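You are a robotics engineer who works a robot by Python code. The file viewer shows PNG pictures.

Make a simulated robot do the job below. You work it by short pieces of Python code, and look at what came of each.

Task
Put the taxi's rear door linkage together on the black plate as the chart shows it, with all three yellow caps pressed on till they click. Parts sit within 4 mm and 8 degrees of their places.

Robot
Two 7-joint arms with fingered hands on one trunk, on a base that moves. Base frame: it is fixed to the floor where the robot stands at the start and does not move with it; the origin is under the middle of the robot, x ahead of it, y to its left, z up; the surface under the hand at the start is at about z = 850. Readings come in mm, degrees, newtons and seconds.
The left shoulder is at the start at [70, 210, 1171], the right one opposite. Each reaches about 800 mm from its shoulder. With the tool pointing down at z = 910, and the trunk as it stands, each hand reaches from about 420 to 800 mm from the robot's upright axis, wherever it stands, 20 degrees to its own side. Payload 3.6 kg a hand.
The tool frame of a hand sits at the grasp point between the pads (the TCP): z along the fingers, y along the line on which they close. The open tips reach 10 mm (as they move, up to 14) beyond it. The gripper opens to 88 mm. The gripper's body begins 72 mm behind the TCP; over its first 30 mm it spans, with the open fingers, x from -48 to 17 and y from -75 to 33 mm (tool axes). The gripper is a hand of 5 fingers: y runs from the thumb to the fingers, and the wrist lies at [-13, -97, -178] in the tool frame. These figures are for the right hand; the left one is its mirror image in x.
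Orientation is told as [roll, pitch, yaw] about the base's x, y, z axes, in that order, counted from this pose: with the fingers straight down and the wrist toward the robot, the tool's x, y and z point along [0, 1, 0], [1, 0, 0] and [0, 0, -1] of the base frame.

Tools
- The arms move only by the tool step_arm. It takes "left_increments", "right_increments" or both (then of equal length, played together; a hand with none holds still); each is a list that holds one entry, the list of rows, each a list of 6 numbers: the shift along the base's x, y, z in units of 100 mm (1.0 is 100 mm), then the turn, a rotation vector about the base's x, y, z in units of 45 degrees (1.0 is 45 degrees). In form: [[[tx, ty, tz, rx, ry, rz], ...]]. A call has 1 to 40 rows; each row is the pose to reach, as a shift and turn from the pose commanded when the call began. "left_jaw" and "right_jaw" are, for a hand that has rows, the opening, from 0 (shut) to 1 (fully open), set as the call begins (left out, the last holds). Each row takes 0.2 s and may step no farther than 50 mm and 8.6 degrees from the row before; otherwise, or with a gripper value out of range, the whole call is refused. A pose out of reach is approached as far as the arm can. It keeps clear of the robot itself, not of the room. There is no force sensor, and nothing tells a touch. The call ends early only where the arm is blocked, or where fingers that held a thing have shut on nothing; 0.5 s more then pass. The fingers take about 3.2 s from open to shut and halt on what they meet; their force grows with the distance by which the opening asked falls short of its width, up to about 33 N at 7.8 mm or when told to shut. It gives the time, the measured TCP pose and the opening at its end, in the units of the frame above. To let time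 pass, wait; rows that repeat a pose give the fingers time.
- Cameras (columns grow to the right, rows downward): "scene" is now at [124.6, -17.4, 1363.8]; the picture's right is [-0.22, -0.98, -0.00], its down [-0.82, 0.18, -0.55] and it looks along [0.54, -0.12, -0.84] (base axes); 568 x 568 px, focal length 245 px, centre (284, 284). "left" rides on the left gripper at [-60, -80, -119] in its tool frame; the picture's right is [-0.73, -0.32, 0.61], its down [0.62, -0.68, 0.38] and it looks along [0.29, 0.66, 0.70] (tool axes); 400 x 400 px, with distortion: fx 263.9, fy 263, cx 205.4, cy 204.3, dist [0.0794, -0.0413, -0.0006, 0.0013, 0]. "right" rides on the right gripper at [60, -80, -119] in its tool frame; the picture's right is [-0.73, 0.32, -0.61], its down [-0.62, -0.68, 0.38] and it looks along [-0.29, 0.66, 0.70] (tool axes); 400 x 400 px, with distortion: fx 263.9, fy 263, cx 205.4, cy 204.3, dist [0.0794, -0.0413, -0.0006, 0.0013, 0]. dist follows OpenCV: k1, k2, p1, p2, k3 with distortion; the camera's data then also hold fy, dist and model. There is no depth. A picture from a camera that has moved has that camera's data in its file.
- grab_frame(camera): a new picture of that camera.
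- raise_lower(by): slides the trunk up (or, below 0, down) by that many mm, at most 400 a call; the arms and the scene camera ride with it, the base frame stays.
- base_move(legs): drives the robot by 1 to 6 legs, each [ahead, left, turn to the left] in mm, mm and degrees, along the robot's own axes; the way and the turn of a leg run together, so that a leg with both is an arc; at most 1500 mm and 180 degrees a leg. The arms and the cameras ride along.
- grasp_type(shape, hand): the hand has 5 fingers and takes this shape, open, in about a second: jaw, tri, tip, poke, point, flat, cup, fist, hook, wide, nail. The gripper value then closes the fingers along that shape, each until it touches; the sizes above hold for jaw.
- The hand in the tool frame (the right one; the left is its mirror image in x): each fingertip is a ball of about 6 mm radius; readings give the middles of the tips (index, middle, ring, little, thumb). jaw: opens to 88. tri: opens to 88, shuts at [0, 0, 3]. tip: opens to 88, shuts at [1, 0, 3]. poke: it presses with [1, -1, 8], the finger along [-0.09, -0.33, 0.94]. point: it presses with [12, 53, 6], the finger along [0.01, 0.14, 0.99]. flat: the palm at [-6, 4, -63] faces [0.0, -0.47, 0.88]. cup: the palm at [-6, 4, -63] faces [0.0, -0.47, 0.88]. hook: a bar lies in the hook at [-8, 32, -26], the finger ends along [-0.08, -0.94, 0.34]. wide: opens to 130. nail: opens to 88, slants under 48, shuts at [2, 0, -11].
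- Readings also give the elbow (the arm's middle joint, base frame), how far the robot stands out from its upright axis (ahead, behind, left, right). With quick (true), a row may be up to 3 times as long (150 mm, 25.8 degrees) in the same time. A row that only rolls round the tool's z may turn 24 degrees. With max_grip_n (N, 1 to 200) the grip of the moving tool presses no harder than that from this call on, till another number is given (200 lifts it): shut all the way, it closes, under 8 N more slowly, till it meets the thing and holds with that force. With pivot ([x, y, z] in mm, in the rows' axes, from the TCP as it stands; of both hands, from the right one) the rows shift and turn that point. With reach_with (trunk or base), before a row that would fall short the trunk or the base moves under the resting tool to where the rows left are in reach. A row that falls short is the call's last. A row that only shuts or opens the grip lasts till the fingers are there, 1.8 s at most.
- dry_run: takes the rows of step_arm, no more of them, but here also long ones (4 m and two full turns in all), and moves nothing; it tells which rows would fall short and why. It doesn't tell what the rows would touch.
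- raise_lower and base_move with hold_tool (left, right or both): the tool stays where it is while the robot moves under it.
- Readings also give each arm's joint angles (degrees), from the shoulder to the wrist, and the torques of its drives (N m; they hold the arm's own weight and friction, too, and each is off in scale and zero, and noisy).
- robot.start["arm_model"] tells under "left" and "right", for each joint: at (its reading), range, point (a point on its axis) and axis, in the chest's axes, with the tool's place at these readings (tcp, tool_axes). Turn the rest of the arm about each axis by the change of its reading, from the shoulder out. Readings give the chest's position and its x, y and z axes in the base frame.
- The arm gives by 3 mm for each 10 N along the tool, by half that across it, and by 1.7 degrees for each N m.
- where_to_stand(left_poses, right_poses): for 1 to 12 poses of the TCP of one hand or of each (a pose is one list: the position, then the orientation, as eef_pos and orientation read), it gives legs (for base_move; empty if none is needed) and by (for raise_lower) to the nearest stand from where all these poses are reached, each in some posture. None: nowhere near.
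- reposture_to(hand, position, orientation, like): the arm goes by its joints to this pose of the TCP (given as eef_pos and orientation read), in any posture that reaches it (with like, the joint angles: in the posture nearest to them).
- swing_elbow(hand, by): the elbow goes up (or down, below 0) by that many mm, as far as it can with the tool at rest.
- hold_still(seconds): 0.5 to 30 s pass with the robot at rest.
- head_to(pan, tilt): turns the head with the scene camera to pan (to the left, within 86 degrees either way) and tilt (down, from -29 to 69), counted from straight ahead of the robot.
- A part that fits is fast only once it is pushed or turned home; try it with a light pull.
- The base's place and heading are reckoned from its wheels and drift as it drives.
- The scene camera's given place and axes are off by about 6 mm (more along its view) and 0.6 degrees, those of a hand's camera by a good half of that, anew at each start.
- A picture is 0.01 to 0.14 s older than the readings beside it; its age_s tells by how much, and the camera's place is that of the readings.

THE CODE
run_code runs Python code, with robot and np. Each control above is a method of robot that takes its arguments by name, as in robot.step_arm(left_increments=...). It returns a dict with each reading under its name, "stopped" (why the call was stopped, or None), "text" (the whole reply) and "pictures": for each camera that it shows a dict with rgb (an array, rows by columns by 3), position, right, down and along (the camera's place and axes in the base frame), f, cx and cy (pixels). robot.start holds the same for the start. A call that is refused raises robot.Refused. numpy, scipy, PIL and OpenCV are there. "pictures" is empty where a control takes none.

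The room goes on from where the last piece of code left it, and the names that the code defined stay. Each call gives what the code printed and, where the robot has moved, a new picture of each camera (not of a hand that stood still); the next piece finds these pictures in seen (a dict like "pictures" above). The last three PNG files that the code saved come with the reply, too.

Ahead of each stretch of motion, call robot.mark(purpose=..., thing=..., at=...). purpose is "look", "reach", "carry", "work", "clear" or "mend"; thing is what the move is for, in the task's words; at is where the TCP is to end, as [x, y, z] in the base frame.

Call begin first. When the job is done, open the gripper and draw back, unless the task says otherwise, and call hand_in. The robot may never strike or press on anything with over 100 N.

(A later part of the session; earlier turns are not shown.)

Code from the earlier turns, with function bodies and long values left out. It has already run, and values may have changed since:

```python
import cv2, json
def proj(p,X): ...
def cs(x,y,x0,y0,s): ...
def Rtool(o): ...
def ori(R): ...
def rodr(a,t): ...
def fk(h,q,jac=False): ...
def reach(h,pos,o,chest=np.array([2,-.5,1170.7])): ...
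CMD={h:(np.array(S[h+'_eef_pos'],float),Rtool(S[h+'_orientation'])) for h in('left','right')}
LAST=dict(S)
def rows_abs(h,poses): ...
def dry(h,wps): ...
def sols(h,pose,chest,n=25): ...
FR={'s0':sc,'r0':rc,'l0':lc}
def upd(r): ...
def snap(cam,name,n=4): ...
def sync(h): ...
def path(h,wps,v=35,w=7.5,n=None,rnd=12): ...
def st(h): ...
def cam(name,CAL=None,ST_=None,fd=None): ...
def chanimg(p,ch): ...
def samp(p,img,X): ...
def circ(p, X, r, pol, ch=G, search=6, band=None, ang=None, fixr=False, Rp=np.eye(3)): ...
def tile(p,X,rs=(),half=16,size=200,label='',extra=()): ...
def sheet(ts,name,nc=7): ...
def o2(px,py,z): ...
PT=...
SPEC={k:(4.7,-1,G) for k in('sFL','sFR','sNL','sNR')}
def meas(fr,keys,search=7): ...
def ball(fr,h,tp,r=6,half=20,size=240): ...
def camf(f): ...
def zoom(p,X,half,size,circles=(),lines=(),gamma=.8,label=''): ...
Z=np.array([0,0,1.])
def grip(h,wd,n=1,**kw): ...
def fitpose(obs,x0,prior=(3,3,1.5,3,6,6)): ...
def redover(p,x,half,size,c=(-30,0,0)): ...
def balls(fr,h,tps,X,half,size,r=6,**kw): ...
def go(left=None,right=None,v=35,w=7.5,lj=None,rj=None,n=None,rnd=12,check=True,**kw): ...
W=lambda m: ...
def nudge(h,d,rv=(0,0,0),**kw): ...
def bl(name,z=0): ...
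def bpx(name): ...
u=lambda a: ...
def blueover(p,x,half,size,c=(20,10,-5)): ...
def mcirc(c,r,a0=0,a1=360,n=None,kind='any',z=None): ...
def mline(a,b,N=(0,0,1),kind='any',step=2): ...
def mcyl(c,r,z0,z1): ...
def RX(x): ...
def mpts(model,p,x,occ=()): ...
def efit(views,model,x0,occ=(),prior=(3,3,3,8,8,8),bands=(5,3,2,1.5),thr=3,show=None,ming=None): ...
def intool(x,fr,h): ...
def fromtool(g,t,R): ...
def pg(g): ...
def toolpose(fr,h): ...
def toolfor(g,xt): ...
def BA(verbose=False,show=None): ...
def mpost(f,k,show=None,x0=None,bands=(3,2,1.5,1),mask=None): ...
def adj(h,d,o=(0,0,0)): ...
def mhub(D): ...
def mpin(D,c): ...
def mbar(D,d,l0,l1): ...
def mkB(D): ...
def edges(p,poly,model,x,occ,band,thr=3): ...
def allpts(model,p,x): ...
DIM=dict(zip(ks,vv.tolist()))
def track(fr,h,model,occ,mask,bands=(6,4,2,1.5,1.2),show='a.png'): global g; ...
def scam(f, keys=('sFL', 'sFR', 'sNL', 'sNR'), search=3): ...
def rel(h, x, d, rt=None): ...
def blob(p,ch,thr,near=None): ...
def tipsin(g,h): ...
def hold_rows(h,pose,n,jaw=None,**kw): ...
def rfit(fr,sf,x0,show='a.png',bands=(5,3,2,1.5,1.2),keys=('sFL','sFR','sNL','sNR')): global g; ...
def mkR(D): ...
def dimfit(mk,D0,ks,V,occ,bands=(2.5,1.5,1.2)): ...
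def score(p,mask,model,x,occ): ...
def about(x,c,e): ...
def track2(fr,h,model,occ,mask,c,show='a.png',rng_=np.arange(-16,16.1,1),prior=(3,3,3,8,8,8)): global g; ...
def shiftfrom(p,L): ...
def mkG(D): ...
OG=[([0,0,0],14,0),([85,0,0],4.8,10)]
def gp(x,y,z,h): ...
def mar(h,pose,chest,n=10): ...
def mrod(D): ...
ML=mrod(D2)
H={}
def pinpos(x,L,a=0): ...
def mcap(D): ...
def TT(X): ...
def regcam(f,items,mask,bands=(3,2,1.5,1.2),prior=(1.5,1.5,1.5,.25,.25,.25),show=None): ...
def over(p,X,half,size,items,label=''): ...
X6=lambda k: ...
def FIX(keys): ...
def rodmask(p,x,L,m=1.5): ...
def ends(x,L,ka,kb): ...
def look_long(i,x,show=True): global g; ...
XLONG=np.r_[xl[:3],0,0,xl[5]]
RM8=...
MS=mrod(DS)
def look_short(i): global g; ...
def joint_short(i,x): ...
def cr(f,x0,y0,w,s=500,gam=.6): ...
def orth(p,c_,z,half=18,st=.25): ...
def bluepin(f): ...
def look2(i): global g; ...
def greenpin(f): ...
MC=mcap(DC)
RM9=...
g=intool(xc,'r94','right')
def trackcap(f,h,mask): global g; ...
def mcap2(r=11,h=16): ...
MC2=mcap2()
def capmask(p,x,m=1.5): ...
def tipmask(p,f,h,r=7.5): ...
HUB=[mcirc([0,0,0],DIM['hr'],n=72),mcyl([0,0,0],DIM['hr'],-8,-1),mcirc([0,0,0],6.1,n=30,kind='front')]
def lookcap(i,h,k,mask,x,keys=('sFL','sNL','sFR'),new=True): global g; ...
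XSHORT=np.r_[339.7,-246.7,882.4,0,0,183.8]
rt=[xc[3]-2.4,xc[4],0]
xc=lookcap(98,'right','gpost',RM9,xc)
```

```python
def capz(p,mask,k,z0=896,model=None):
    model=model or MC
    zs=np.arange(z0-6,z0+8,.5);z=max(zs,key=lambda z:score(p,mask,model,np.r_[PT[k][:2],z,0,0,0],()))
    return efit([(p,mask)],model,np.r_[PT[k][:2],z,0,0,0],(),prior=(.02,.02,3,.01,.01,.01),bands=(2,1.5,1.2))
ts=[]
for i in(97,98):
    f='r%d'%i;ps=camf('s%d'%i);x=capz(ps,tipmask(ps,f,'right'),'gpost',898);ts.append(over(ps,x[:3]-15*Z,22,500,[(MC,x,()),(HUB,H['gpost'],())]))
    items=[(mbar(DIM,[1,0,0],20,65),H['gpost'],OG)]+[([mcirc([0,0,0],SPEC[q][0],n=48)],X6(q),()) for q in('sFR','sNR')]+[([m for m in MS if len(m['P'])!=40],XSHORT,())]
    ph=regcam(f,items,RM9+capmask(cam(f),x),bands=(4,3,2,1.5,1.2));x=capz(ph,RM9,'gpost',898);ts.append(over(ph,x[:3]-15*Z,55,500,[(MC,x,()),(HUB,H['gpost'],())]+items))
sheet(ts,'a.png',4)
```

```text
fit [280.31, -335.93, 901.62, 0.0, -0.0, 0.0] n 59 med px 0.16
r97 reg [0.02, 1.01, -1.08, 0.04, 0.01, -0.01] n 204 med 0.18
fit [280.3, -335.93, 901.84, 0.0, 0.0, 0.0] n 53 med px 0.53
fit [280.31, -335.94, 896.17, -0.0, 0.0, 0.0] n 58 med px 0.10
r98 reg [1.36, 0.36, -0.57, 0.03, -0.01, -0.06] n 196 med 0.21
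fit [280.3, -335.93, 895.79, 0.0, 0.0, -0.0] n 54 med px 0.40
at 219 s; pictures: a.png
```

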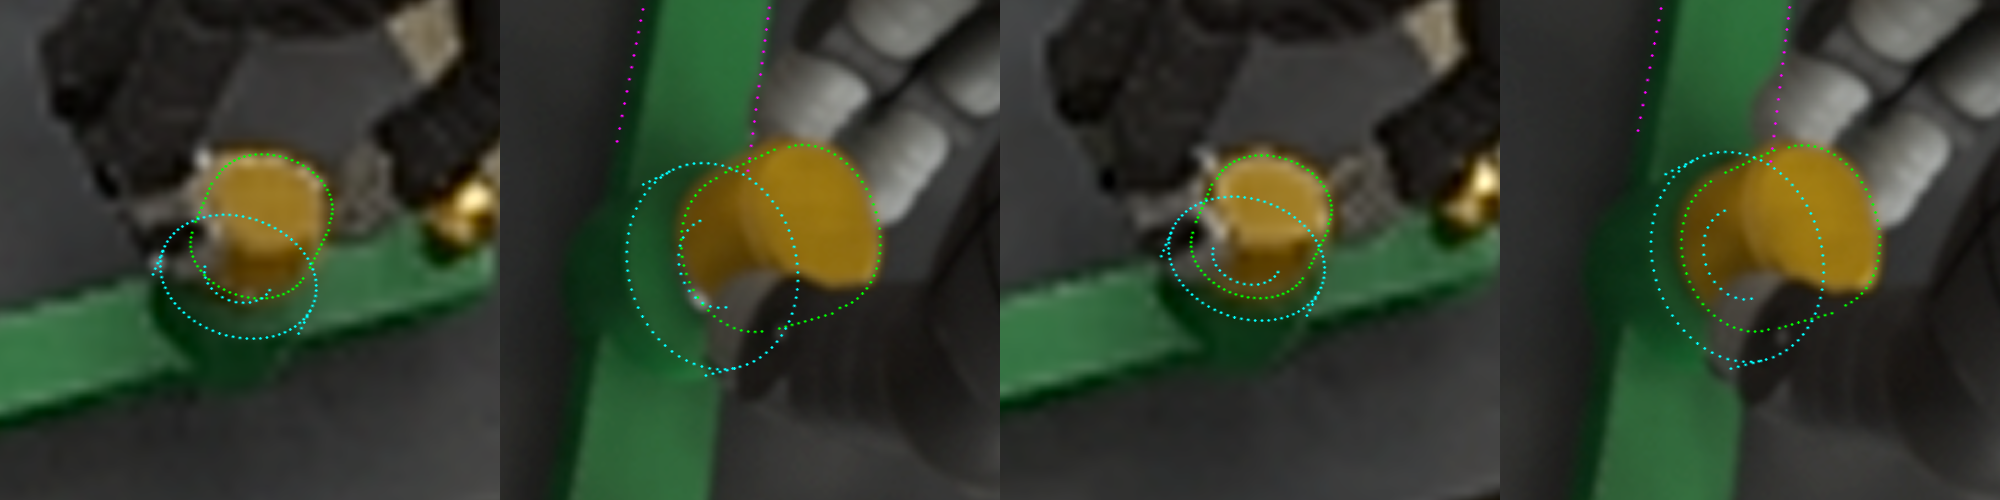

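```python
def force(h,tq0):
    q=LAST[h+'_joint angles'];p_,R_,pts,axs=fk(h,q);J=np.cross(axs,p_-pts)/1000;dt=np.array(LAST[h+'_joint torques'])-tq0;sg=np.array([.6,.6,.4,.3,.06,.08,.04])
    F=np.linalg.lstsq(np.vstack([J/sg[:,None],np.diag([.2,.2,.02])]),np.r_[dt/sg,0,0,0],rcond=None)[0];print('force of hand on thing ~',F.round(1).tolist());return F
TQ0=np.array([7.5,-2.6,7.5,.45,.17,.27,.08])
def capg(i):
    f='r%d'%i;snap('right',f);snap('scene','s%d'%i);ps=scam('s%d'%i,('sFL','sNL','sFR'));ts=[]
    x=capz(ps,tipmask(ps,f,'right'),'gpost',896);ts.append(over(ps,x[:3]-15*Z,22,500,[(MC,x,()),(HUB,H['gpost'],())]))
    items=[(mbar(DIM,[1,0,0],20,65),H['gpost'],OG)]+[([mcirc([0,0,0],SPEC[q][0],n=48)],X6(q),()) for q in('sFR','sNR')]+[([m for m in MS if len(m['P'])!=40],XSHORT,())]
    ph=regcam(f,items,RM9+capmask(cam(f),x),bands=(6,4,3,2,1.5,1.2));x=capz(ph,RM9,'gpost',896);ts+=[over(ph,x[:3]-15*Z,55,500,[(MC,x,()),(HUB,H['gpost'],())]+items),zoom(ph,x[:3]-15*Z,55,500)];sheet(ts,'a.png',3)
nudge('right',[0,-.2,-5.5],v=1.5,rj=0,max_grip_n=16);force('right',TQ0);capg(99)
```

```text
right pos [280.1, -334.1, 891.3] ori [-0.9, 0.8, 75.2] w 13.0 | cmd [ 277.9 -334.   890.1] [-0.6  0.8 75. ] t 220.6
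   tips [[7.9, 10.5, 2.0], [-8.2, 9.4, 2.8], [-20.6, -3.3, -54.9], [0.1, -15.1, 2.0]] tq [5.47, -3.17, 5.12, 0.65, 0.11, -0.02, 0.06]
force of hand on thing ~ [-0.4, 2.0, -6.6]
s99 reg [0.04, 0.0, -0.03, 0.01, -0.01, -0.01]
fit [280.31, -335.94, 895.01, -0.0, 0.0, -0.0] n 42 med px 0.17
r99 reg [0.55, -0.48, -0.76, 0.13, -0.02, 0.02] n 188 med 0.19
fit [280.3, -335.93, 894.86, 0.0, 0.0, -0.0] n 49 med px 0.37
at 221 s; pictures: scene, right, a.png
```

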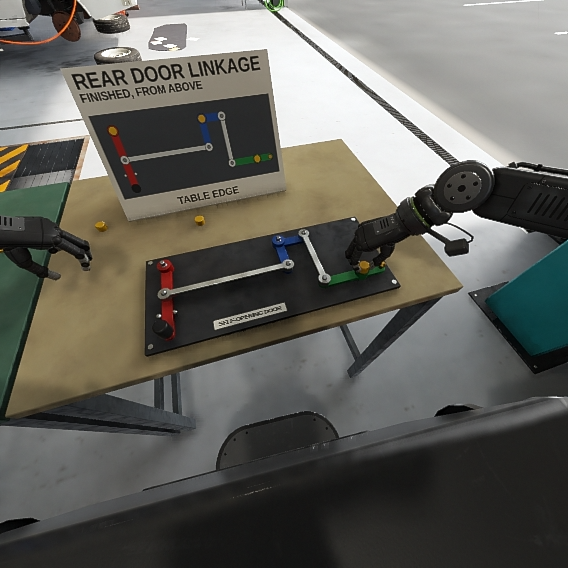

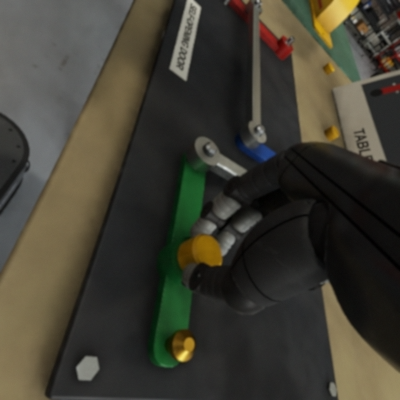

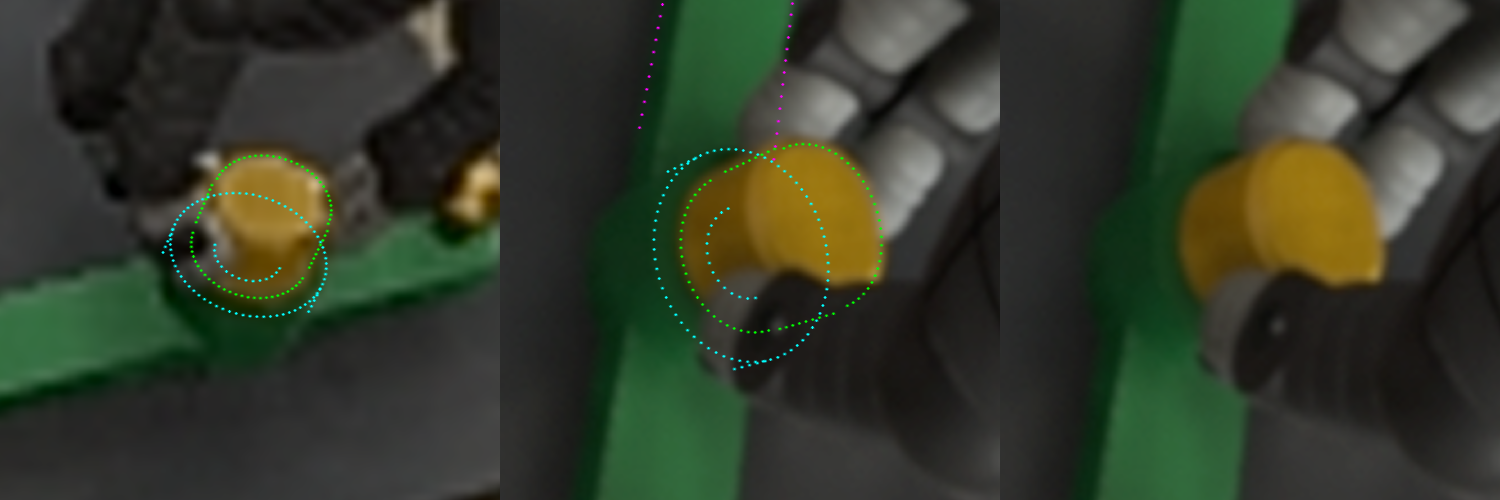

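```python
nudge('right',[0,-.2,-5],v=1.7);force('right',TQ0);capg(100)
```

```text
right pos [280.1, -333.4, 889.3] ori [-1.1, 0.6, 75.2] w 13.4 | cmd [ 277.9 -334.2  885.1] [-0.6  0.8 75. ] t 221.8
   tips [[7.9, 10.5, 2.0], [-8.2, 9.4, 2.8], [-20.6, -3.3, -54.9], [0.1, -15.1, 2.0]] tq [2.9, -2.65, 2.12, 0.34, -0.25, -0.52, 0.01]
force of hand on thing ~ [-0.6, 2.5, -14.7]
s100 reg [-0.17, 0.08, 0.06, -0.09, 0.04, 0.02]
fit [280.31, -335.94, 894.63, -0.0, 0.0, -0.0] n 41 med px 0.17
r100 reg [1.64, 0.54, -1.1, 0.02, 0.05, -0.01] n 181 med 0.22
fit [280.3, -335.93, 893.81, 0.0, 0.0, -0.0] n 47 med px 0.25
at 222 s; pictures: scene, a.png
```

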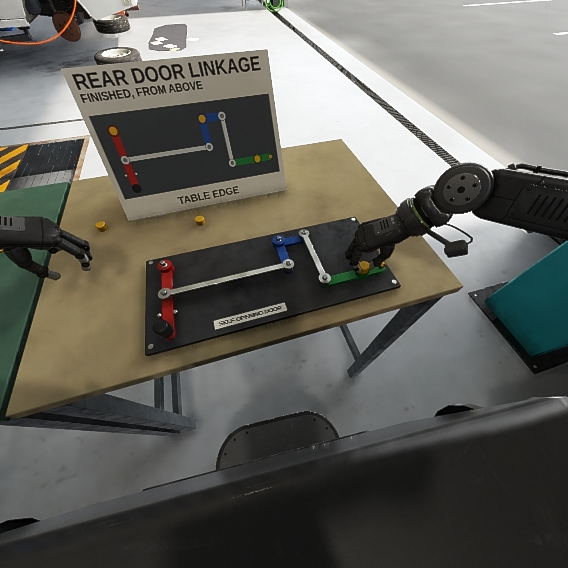

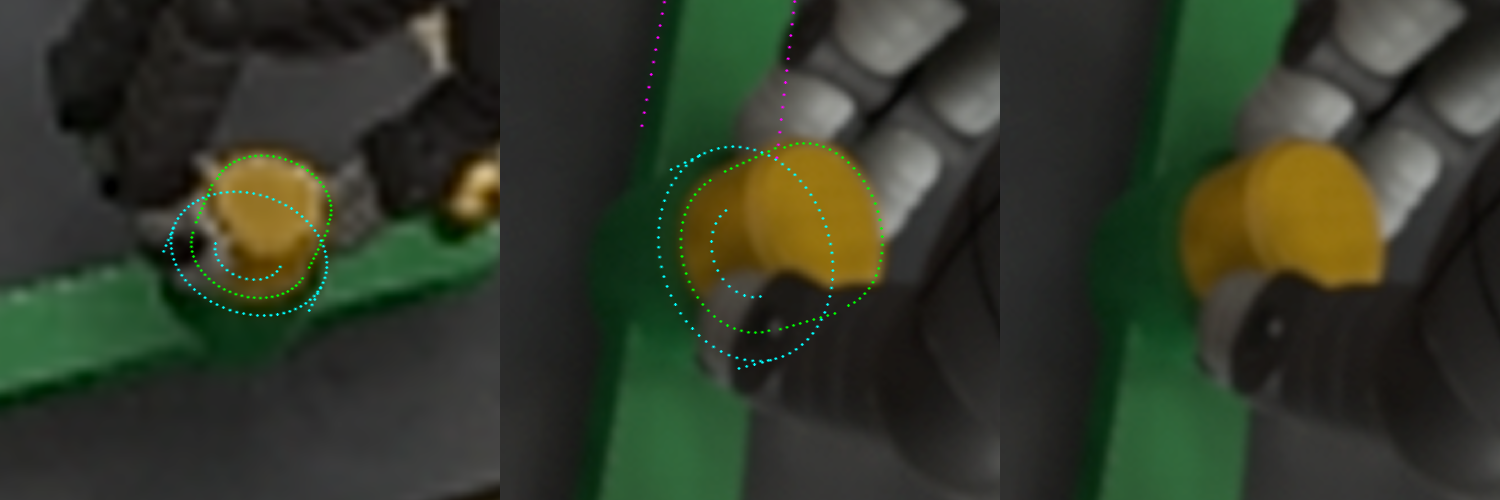

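```python
nudge('right',[0,-.2,-4.5],v=2,rj=0,max_grip_n=20);force('right',TQ0);capg(101)
```

```text
right pos [280.5, -333.9, 886.5] ori [-1.1, 0.6, 75.2] w 12.9 | cmd [ 277.9 -334.4  880.6] [-0.6  0.8 75. ] t 223.0
   tips [[8.2, 8.6, 2.2], [-8.9, 9.1, 1.3], [-20.6, -3.3, -54.9], [1.6, -15.1, 2.1]] tq [1.26, -2.94, 0.31, 0.23, -0.43, -0.36, -0.08]
force of hand on thing ~ [1.1, 5.1, -21.0]
s101 reg [-0.02, 0.04, 0.0, -0.03, 0.01, -0.0]
fit [280.31, -335.94, 894.42, -0.0, 0.0, 0.0] n 42 med px 0.11
r101 reg [0.65, -0.49, -0.38, 0.05, 0.03, 0.02] n 179 med 0.19
fit [280.31, -335.93, 893.53, 0.0, 0.0, -0.0] n 43 med px 0.18
at 223 s; pictures: scene, a.png
```

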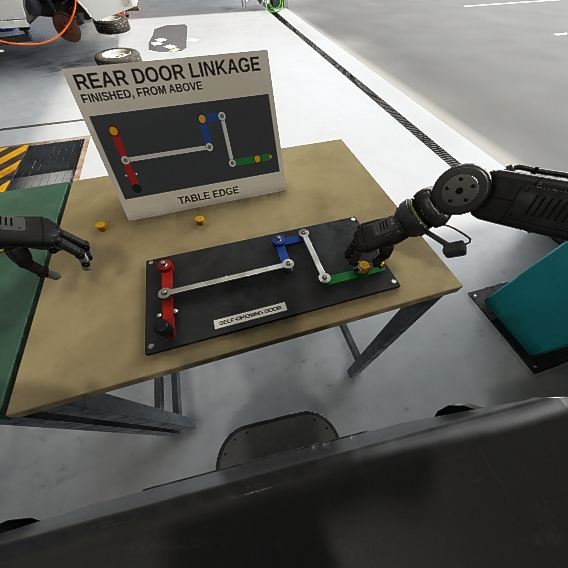

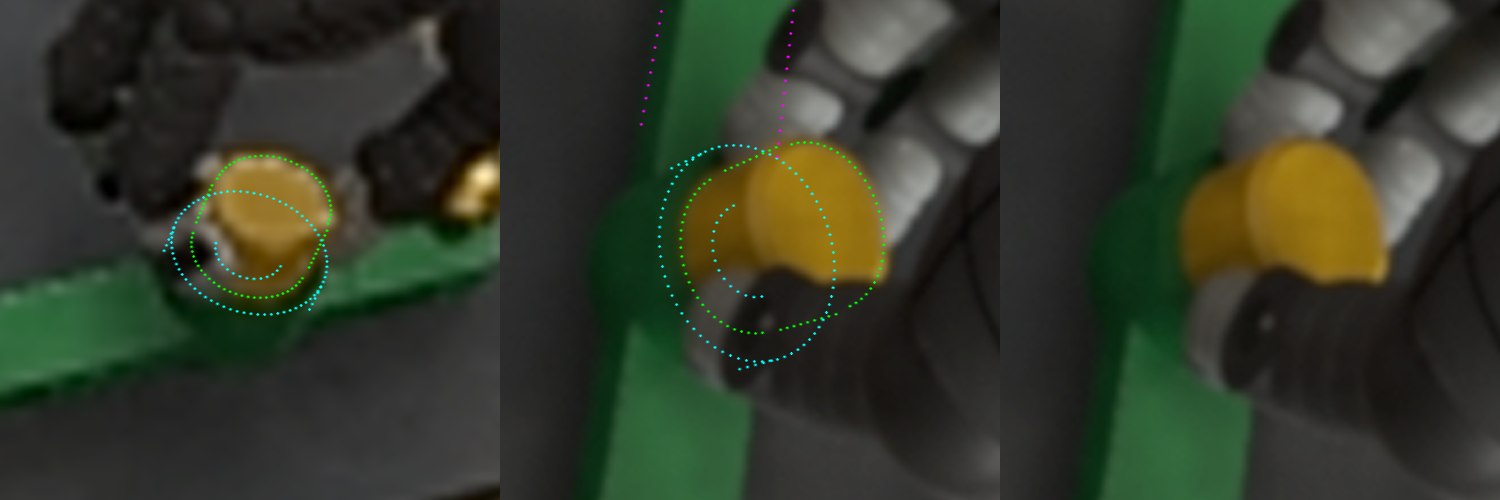

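```python
nudge('right',[0,0,6.5],v=4)
nudge('right',[0,0,7],v=1.6,rj=0,max_grip_n=4);force('right',TQ0);capg(102)
```

```text
right pos [280.4, -334.3, 887.0] ori [-0.8, 0.7, 75.1] w 12.7 | cmd [ 277.9 -334.4  887.1] [-0.6  0.8 75. ] t 224.0
   tips [[7.8, 9.2, 3.4], [-10.6, 9.1, 1.3], [-20.6, -3.3, -54.9], [0.5, -15.2, 2.1]] tq [6.88, -2.29, 6.16, 0.84, 0.04, 0.13, 0.07]
right pos [281.4, -335.3, 888.9] ori [-0.8, 0.9, 75.2] w 14.7 | cmd [ 277.9 -334.4  894.1] [-0.6  0.8 75. ] t 225.9
   tips [[7.7, 12.3, 3.5], [-8.4, 10.4, 3.1], [-20.3, -4.2, -53.1], [0.9, -16.9, 2.5]] tq [10.08, -1.88, 10.36, 0.56, 0.41, 0.47, 0.1]
force of hand on thing ~ [-0.6, -2.5, 8.8]
s102 reg [0.06, -0.0, -0.04, 0.01, -0.02, -0.02]
fit [280.31, -335.94, 894.32, -0.0, 0.0, 0.0] n 58 med px 0.16
r102 reg [1.03, -0.58, -1.21, 0.08, 0.1, 0.05] n 193 med 0.19
fit [280.3, -335.93, 893.49, 0.0, 0.0, -0.0] n 50 med px 0.29
at 226 s; pictures: scene, right, a.png
```

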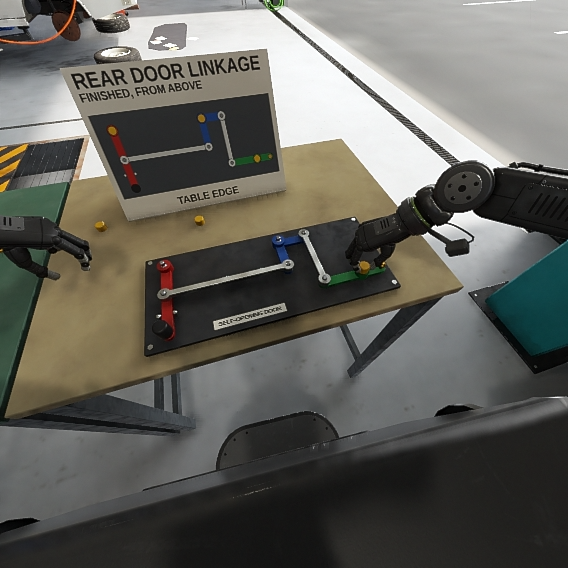

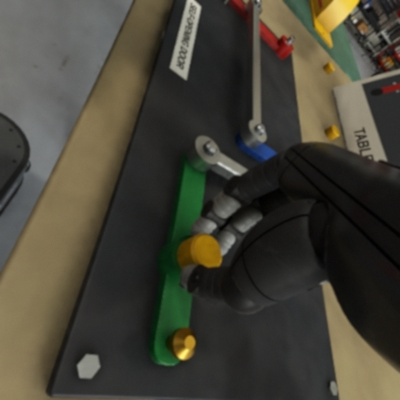

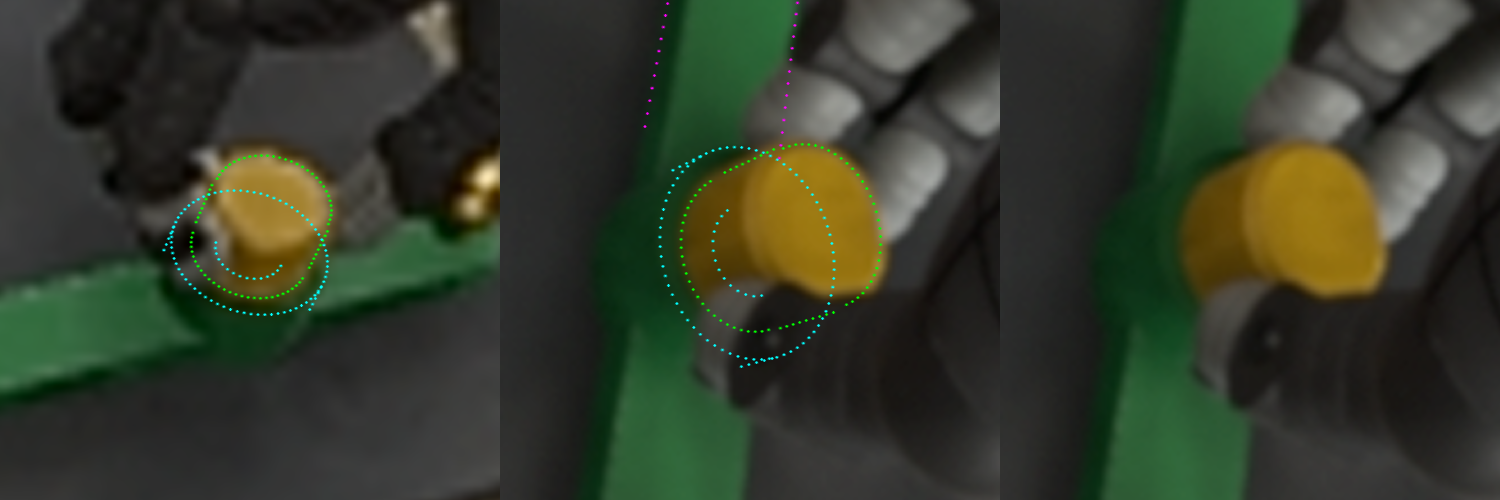

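```python
robot.mark(purpose="clear",thing="yellow cap (right)",at=[270,-430,950])
grip('right',34)
pa,Ra=CMD['right']
go(right=[(pa+[0,0,32],Ra),((270,-430,950),(0,0,70))],v=28,rnd=12)
robot.mark(purpose="reach",thing="yellow cap (left)",at=[PT['capL'][0],PT['capL'][1],864])
oc=(0,-1.5,-45)
print(CMD['left'][0],PT['capL'])
dry('left',[(np.r_[PT['capL'][:2]+[-8,0],915],oc),(np.r_[PT['capL'][:2],863],oc),(np.r_[PT['rpost'][:2],910],oc),(np.r_[PT['rpost'][:2],880],oc)])
snap('left','l103');snap('scene','s103')
p=cam('l103');print([proj(p,TT(X_)) for X_ in ([563,172,851],[563+.55*100,172,951])])
```

```text
right pos [280.6, -335.0, 892.0] ori [-0.8, 0.9, 75.2] w 32.9 | cmd [ 277.9 -334.4  894.1] [-0.6  0.8 75. ] t 227.6
[[7.6, 23.0, 3.8], [-7.2, 23.1, 4.3], [-21.3, -6.5, -46.5], [-29.2, -6.8, -51.8], [-0.1, -24.5, 2.6]] [8.16, -1.7, 7.9, 0.4, 0.16, 0.25, 0.08]
right pos [271.3, -431.9, 950.7] ori [-0.1, -0.1, 70.3] w 32.9 | cmd [ 270. -430.  950.] [ 0.  0. 70.] t 229.4
   tips [[7.6, 23.0, 3.8], [-7.2, 23.1, 4.3], [-21.5, -6.7, -46.4], [-0.1, -24.5, 2.6]] tq [5.78, -2.58, 8.28, 0.16, 0.18, 0.13, 0.07]
[348.  195.9 947. ] [556.3 230.4 867.3]
every row is in reach
[array([117.4, 303.4]), array([  5.8, 302.6])]
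at 229 s; pictures: scene, right
```

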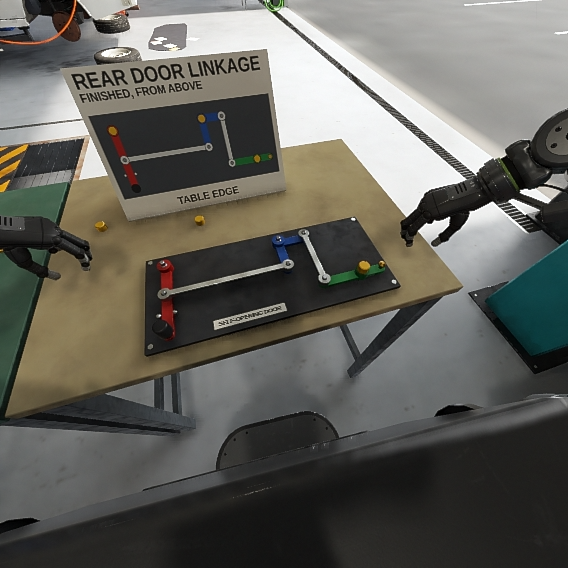

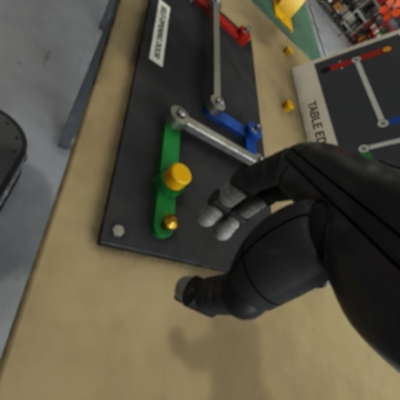

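```python
oc=(0,-1.5,-20)
go(left=[(np.r_[PT['capL'][:2]+[-12,2],918],oc),(np.r_[PT['capL'][:2]+[-2,1],878],oc)],v=30,rnd=12)
snap('left','l104');snap('scene','s104')
LM8=[np.array([(411-a,b) for a,b in RM8[0]])]
xc=efit([(cam('l104'),LM8)],MC,X6('capL'),(),prior=(3,3,.3,.01,.01,.01),bands=(8,5,3,2,1.5))
g=intool(xc,'l104','left');pg(g);tipsin(g,'left');print(toolpose('l104','left')[0])
sheet([over(cam('l104'),xc[:3],55,700,[(MC,xc,())])],'a.png',1)
```

```text
left pos [554.4, 232.3, 877.4] ori [0.1, -1.3, -20.1] w 32.9 | cmd [554.3 231.4 878. ] [ -0.   -1.5 -20. ] t 232.6
   tips [[-6.9, 22.4, 3.0], [5.8, 22.4, 3.4], [19.8, -5.8, -47.5], [0.5, -22.2, 2.0]] tq [14.31, 1.54, 6.24, -0.25, 0.1, 0.44, -0.04]
fit [555.05, 229.75, 866.94, 0.0, -0.0, 0.0] n 63 med px 0.28
in tool [-1.05, 2.37, 10.62] [0.44, 1.16, 20.1]
tips in part [[16.6, -12.3, 8.1], [21.0, -0.4, 7.7], [-22.7, 10.0, 8.1]]
[553.  231.6 877.5]
at 233 s; pictures: scene, left, a.png
```

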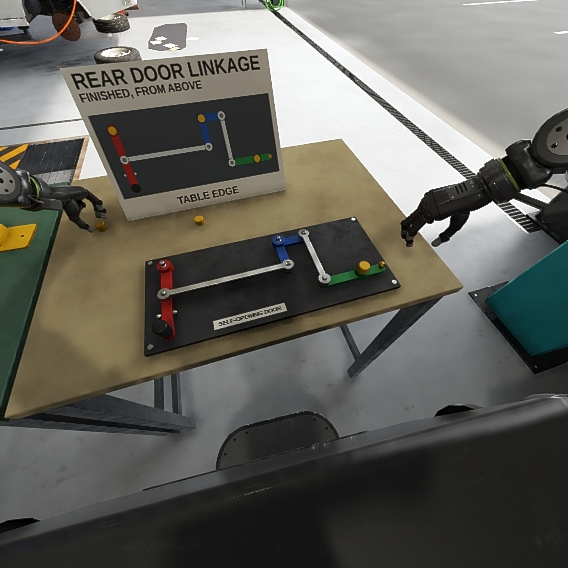

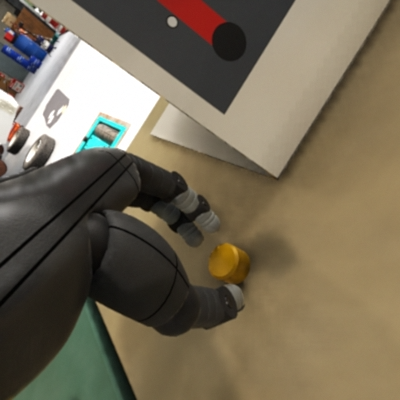

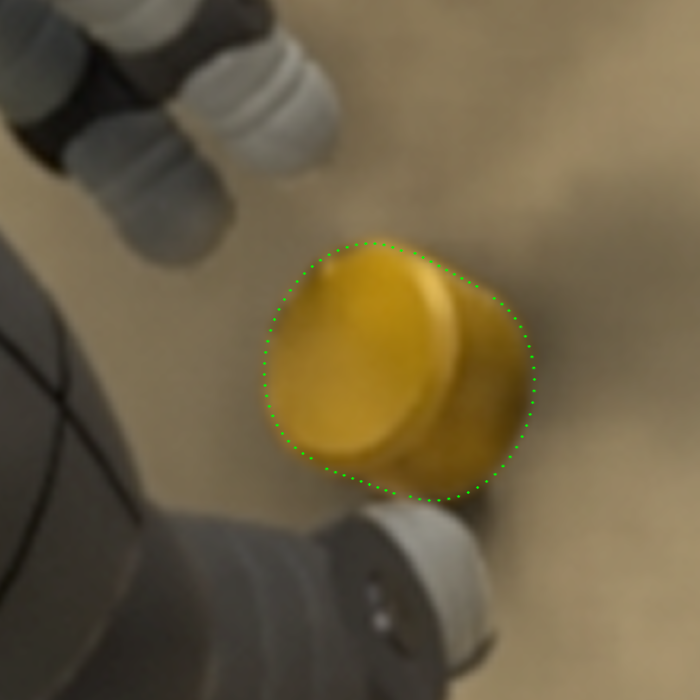

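```python
dv=CMD['left'][1]@(g[0]-[0,-.4,-2.8]);print(dv)
assert np.linalg.norm(dv[:2])<4 and -15<dv[2]<-10
pa,Ra=CMD['left']
go(left=[(pa+dv*[1,1,.5],Ra),(pa+dv,Ra)],v=6,rnd=2)
grip('left',0,max_grip_n=7)
snap('left','l105')
LM9=[np.array([(409-a,b+2) for a,b in RM9[0]])]
xc=efit([(cam('l105'),LM9)],MC,xc,(),prior=(3,3,1,3,3,.01),bands=(5,3,2,1.5));g=intool(xc,'l105','left');pg(g);tipsin(g,'left')
im=cv2.resize(FR['l105']['rgb'][200:330,160:290],(650,650),interpolation=cv2.INTER_CUBIC);cv2.polylines(im,[np.int32((LM9[0]-[160,200])*5)],True,(255,0,0))
sheet([over(cam('l105'),xc[:3],45,650,[(MC,xc,())]),im],'a.png',2)
```

```text
[  2.6  -2.1 -13.3]
left pos [557.9, 230.5, 864.8] ori [0.1, -1.3, -20.1] w 32.9 | cmd [556.9 229.3 864.7] [ -0.   -1.5 -20. ] t 234.0
   tips [[-6.9, 22.4, 3.0], [5.8, 22.4, 3.4], [19.8, -5.8, -47.5], [0.5, -22.2, 2.0]] tq [14.75, 1.63, 5.61, -0.01, 0.02, 0.6, 0.01]
left pos [557.9, 230.4, 865.0] ori [0.1, -1.3, -20.1] w 14.6 | cmd [556.9 229.3 864.7] [ -0.   -1.5 -20. ] t 235.6
[[-7.2, 11.7, 2.4], [6.7, 13.3, 4.3], [21.2, -6.1, -50.4], [29.8, -5.7, -54.9], [0.9, -16.1, 3.4]] [15.15, 2.13, 5.5, 0.1, -0.01, 0.42, 0.03]
fit [557.58, 230.56, 865.06, -0.56, -1.31, 0.0] n 57 med px 0.18
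in tool [-0.24, -0.77, -1.4] [-0.17, -0.06, 20.05]
tips in part [[9.3, -10.8, -3.8], [15.6, 1.7, -5.7], [-14.0, 6.3, -4.8]]
at 236 s; pictures: scene, left, a.png
```

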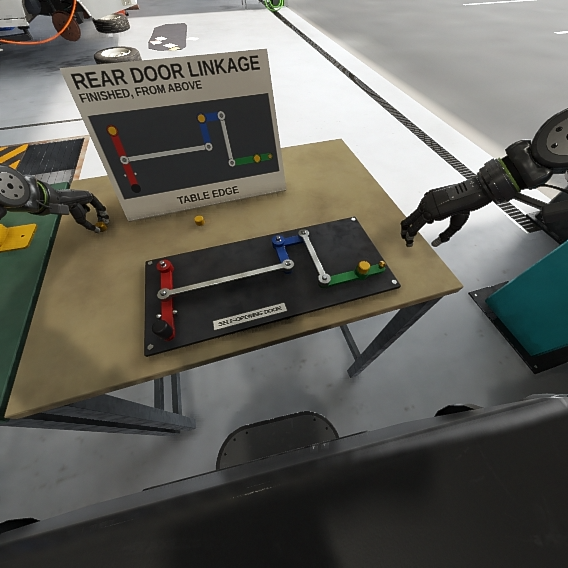

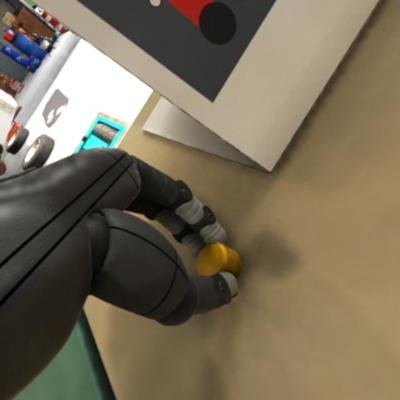

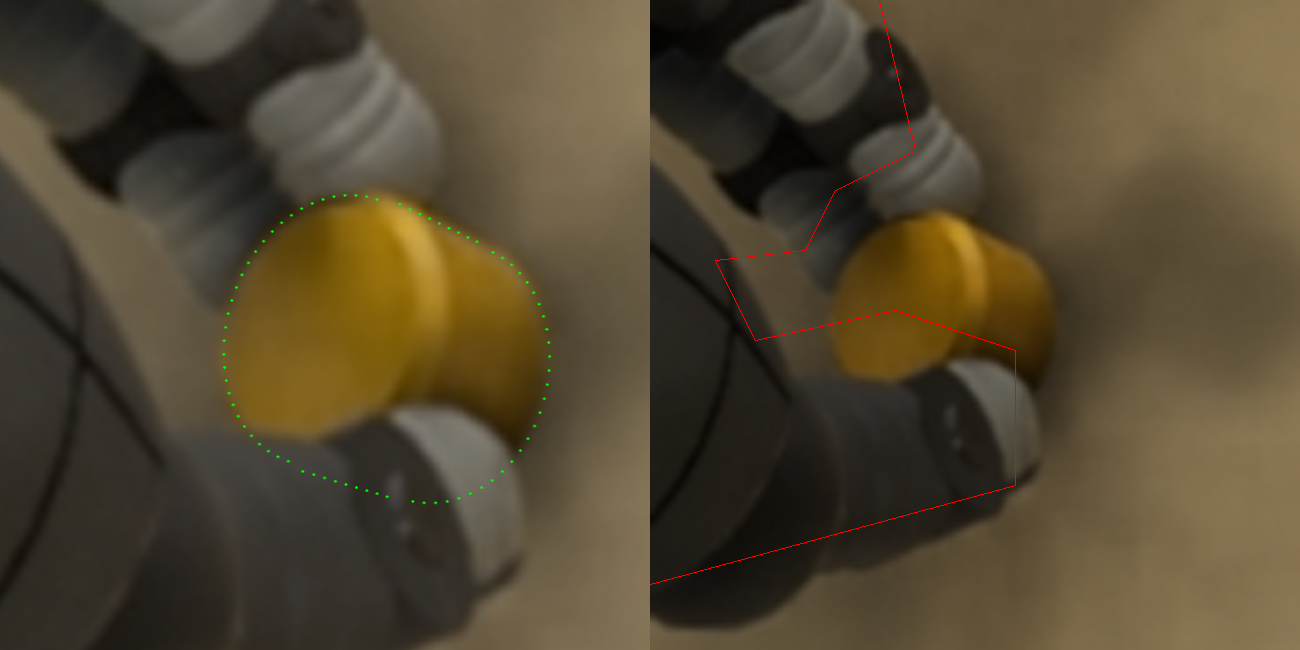

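```python
LM9=[np.array([(0,170),(115,145),(190,178),(228,225),(226,238),(203,239),(192,252),(186,262),(188,273),(207,274),(217,269),(230,269),(241,279),(241,297),(180,328),(100,290),(60,360),(0,400)])]
xc=efit([(cam('l105'),LM9)],MC,xc,(),prior=(3,3,1,3,3,.01),bands=(3,2,1.5));g=intool(xc,'l105','left');pg(g)
xb=efit([(cam('l105'),LM9)],MC2,np.r_[xc[:3],0,0,0],(),prior=(1,1,1,4,4,.01),bands=(4,3,2,1.5))
robot.mark(purpose="carry",thing="yellow cap (left)",at=[PT['rpost'][0],PT['rpost'][1],895])
pa,Ra=CMD['left'];op=(0,-1,-55);tg=PT['rpost'][:2]-(Rtool(op)@g[0])[:2]
go(left=[(pa+[0,0,30],Ra),(pa+[-40,-15,48],(0,-1.5,-25)),(np.r_[tg,914],op),(np.r_[tg,908],op)],v=18,rnd=8)
t_,R_=toolpose('l105','left');xc=lookcap(106,'left','rpost',LM9,xc,keys=('sNR','sNL','sFR'))
```

```text
fit [557.92, 230.68, 864.56, -0.74, -1.76, 0.0] n 58 med px 0.17
in tool [-0.01, -0.5, -0.89] [-0.35, -0.51, 20.04]
fit [559.41, 230.99, 862.49, 1.04, -1.59, 0.0] n 69 med px 0.23
left pos [382.3, 66.9, 906.7] ori [0.1, -0.9, -54.9] w 14.9 | cmd [383.3  66.8 908. ] [  0.  -1. -55.] t 239.6
   tips [[-8.1, 11.8, 2.8], [8.2, 12.9, 3.2], [23.0, -3.9, -54.9], [0.6, -15.2, 2.5]] tq [11.24, 0.97, 6.21, -0.01, -0.09, 0.55, -0.01]
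fit [384.67, 64.88, 905.52, -0.12, -3.81, -34.79] n 68 med px 0.22
in tool [0.85, 0.4, 0.7] [-0.05, -2.93, 20.04]
tips in part [[7.5, -12.3, -2.5], [14.1, 2.6, -3.2], [-14.8, 5.1, -1.0]]
l106 reg [0.47, 1.66, 0.35, 0.01, -0.12, -0.25] n 228 med 0.19
s106 reg [-0.08, -0.04, -0.01, 0.02, 0.14, 0.02]
fit [383.76, 67.06, 907.37, -0.09, -2.42, -34.79] n 136 med px 0.26
cap bottom - post top [1.34, -0.53, 3.82] top [0.8, -0.13, 19.81]
at 240 s; pictures: scene, left, a.png
```

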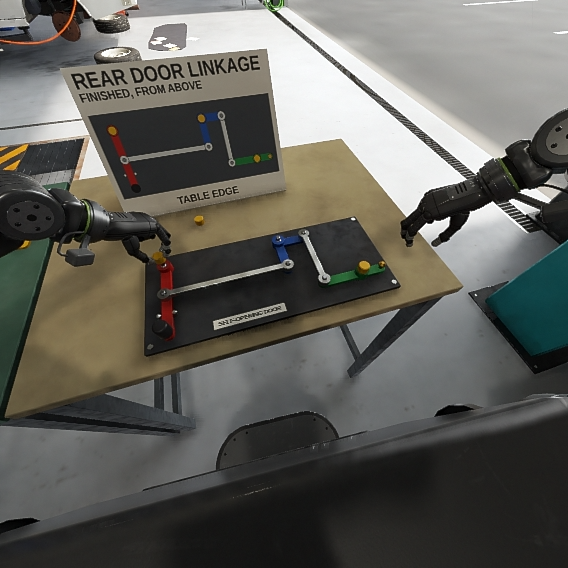

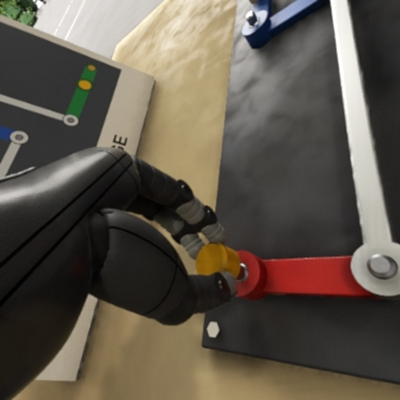

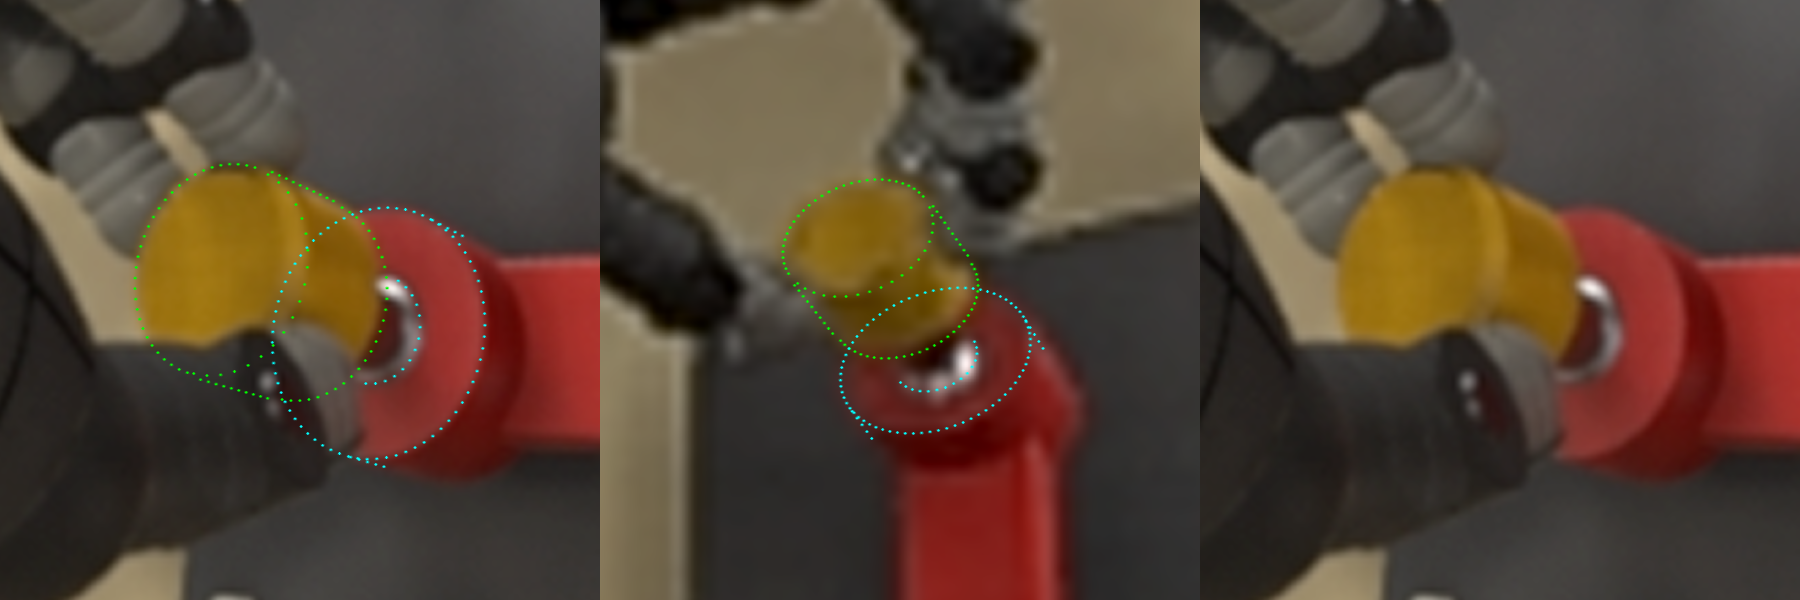

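```python
rt=[xc[3],xc[4]+1,xc[5]]
go(left=[rel('left',xc,[-1.05,.35,-2.5],rt),rel('left',xc,[-1.05,.35,-8.5],rt)],v=2,w=1.3,rnd=0)
xc=lookcap(107,'left','rpost',LM9,xc,keys=('sNR','sNL','sFR'))
```

```text
left pos [382.1, 67.2, 900.1] ori [-0.6, -0.1, -54.8] w 14.2 | cmd [382.2  67.1 899.5] [ -0.3  -0.1 -55. ] t 241.0
   tips [[-7.7, 11.9, 3.5], [8.2, 12.9, 3.2], [23.0, -3.9, -54.9], [0.6, -15.2, 2.5]] tq [10.5, 1.28, 5.74, 0.23, -0.1, 0.32, -0.01]
fit [385.96, 68.11, 899.68, -3.5, -2.35, -34.8] n 68 med px 0.23
in tool [1.5, 0.87, 0.88] [-2.9, -2.59, 20.04]
tips in part [[7.1, -12.3, -3.6], [13.5, 2.3, -2.8], [-15.5, 4.7, -0.7]]
l107 reg [-0.2, 0.49, -0.3, -0.1, -0.21, -0.21] n 198 med 0.21
s107 reg [-0.01, -0.01, -0.0, 0.0, 0.01, 0.01]
fit [384.62, 68.61, 900.34, -3.41, -1.07, -34.8] n 132 med px 0.23
cap bottom - post top [1.36, 0.47, -3.19] top [1.66, 1.42, 12.78]
at 241 s; pictures: scene, left, a.png
```

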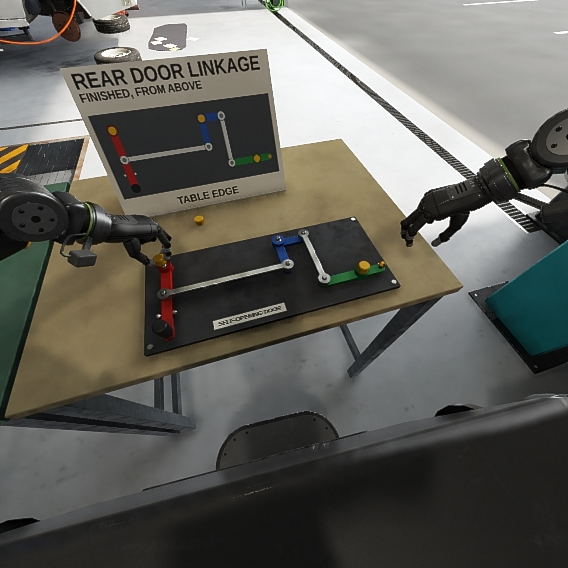

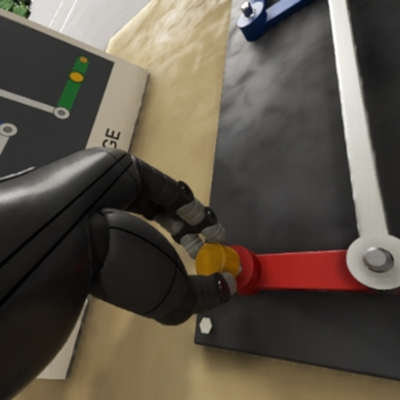

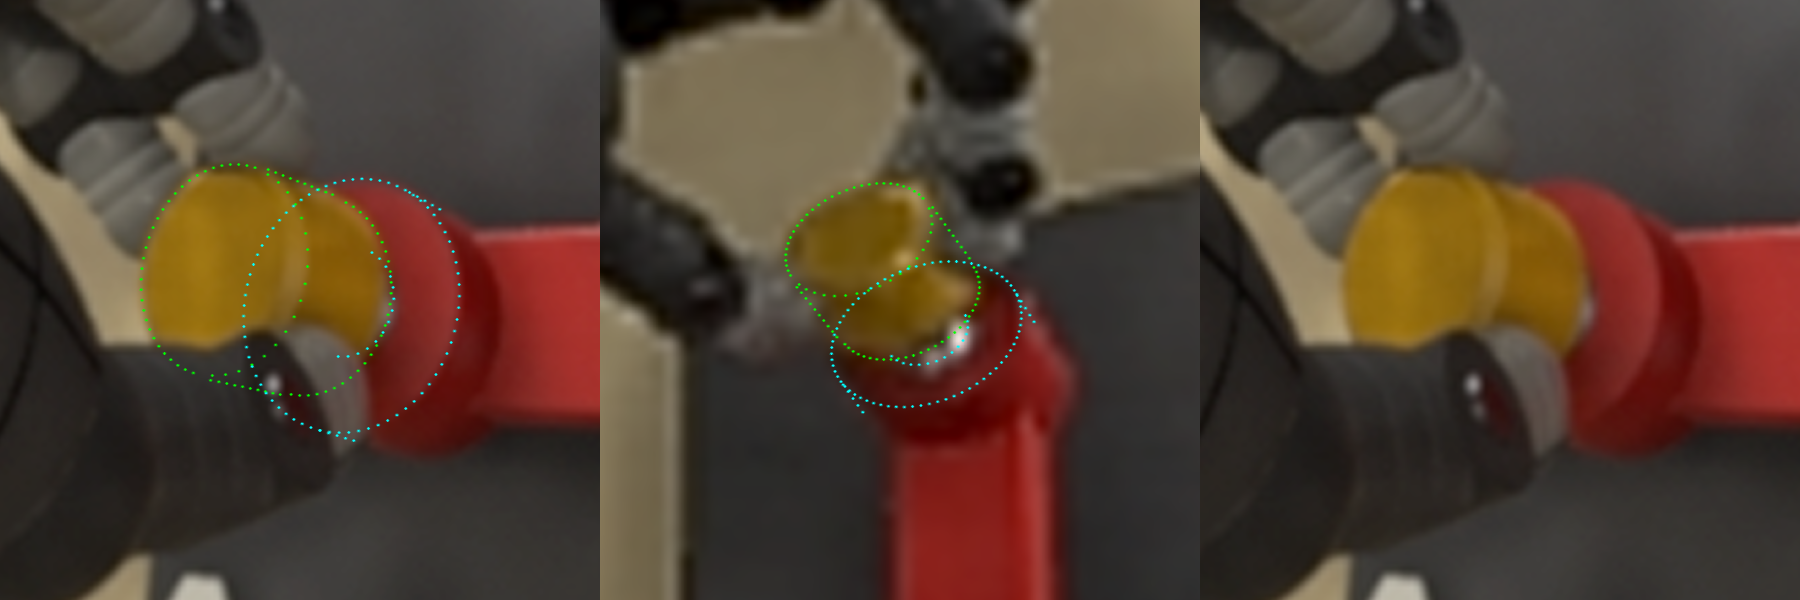

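```python
robot.mark(purpose="work",thing="yellow cap (left)",at=[PT['rpost'][0],PT['rpost'][1],888])
pa,Ra=CMD['left']
go(left=[(pa+[-.8,-.8,-.8],Ra),(pa+[-.8,-.8,-5.5],Ra)],v=1.6,rnd=0)
TQL=np.array([10.9,1.1,6.0,.1,-.1,.43,-.01]);force('left',TQL)
def capl(i,k='rpost',keys=('sNR','sNL','sFR')):
    f='l%d'%i;snap('left',f);snap('scene','s%d'%i);ps=scam('s%d'%i,keys);ts=[]
    x=capz(ps,tipmask(ps,f,'left'),k,896);ts.append(over(ps,x[:3]-15*Z,22,500,[(MC,x,()),(HUB,H[k],())]))
    EY=lambda M_:[m for m in M_ if len(m['P'])!=40]
    items=[(mbar(DIM,[1,0,0],18,55)+HUB[:2],H[k],OG[:1]),(EY(ML),XLONG,())]+([([mcirc([0,0,0],SPEC['sFL'][0],n=48)],X6('sFL'),())] if k=='rpost' else [(EY(MS),XSHORT,())])
    ph=regcam(f,items,LM9+capmask(cam(f),x,2.5),bands=(6,4,3,2,1.5,1.2));x=capz(ph,LM9,k,896);ts+=[over(ph,x[:3]-15*Z,55,500,[(MC,x,())]+items),zoom(ph,x[:3]-15*Z,55,500)];sheet(ts,'a.png',3)
capl(108)
```

```text
left pos [382.0, 66.6, 893.7] ori [-0.6, 0.0, -54.9] w 14.2 | cmd [381.4  66.3 894. ] [ -0.3  -0.1 -55. ] t 242.4
   tips [[-7.7, 11.9, 3.5], [8.2, 12.9, 3.2], [23.0, -3.9, -54.9], [0.6, -15.2, 2.5]] tq [10.75, 0.85, 6.19, -0.12, 0.0, 0.47, -0.03]
force of hand on thing ~ [-0.2, -0.2, 0.2]
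s108 reg [-0.08, -0.04, -0.01, 0.02, 0.12, 0.01]
fit [382.96, 67.19, 894.66, 0.0, 0.0, -0.0] n 60 med px 0.13
l108 reg [0.29, 0.48, -0.36, 0.06, -0.07, 0.01] n 168 med 0.20
fit [382.96, 67.19, 894.54, -0.0, 0.0, 0.0] n 57 med px 0.17
at 242 s; pictures: scene, left, a.png
```

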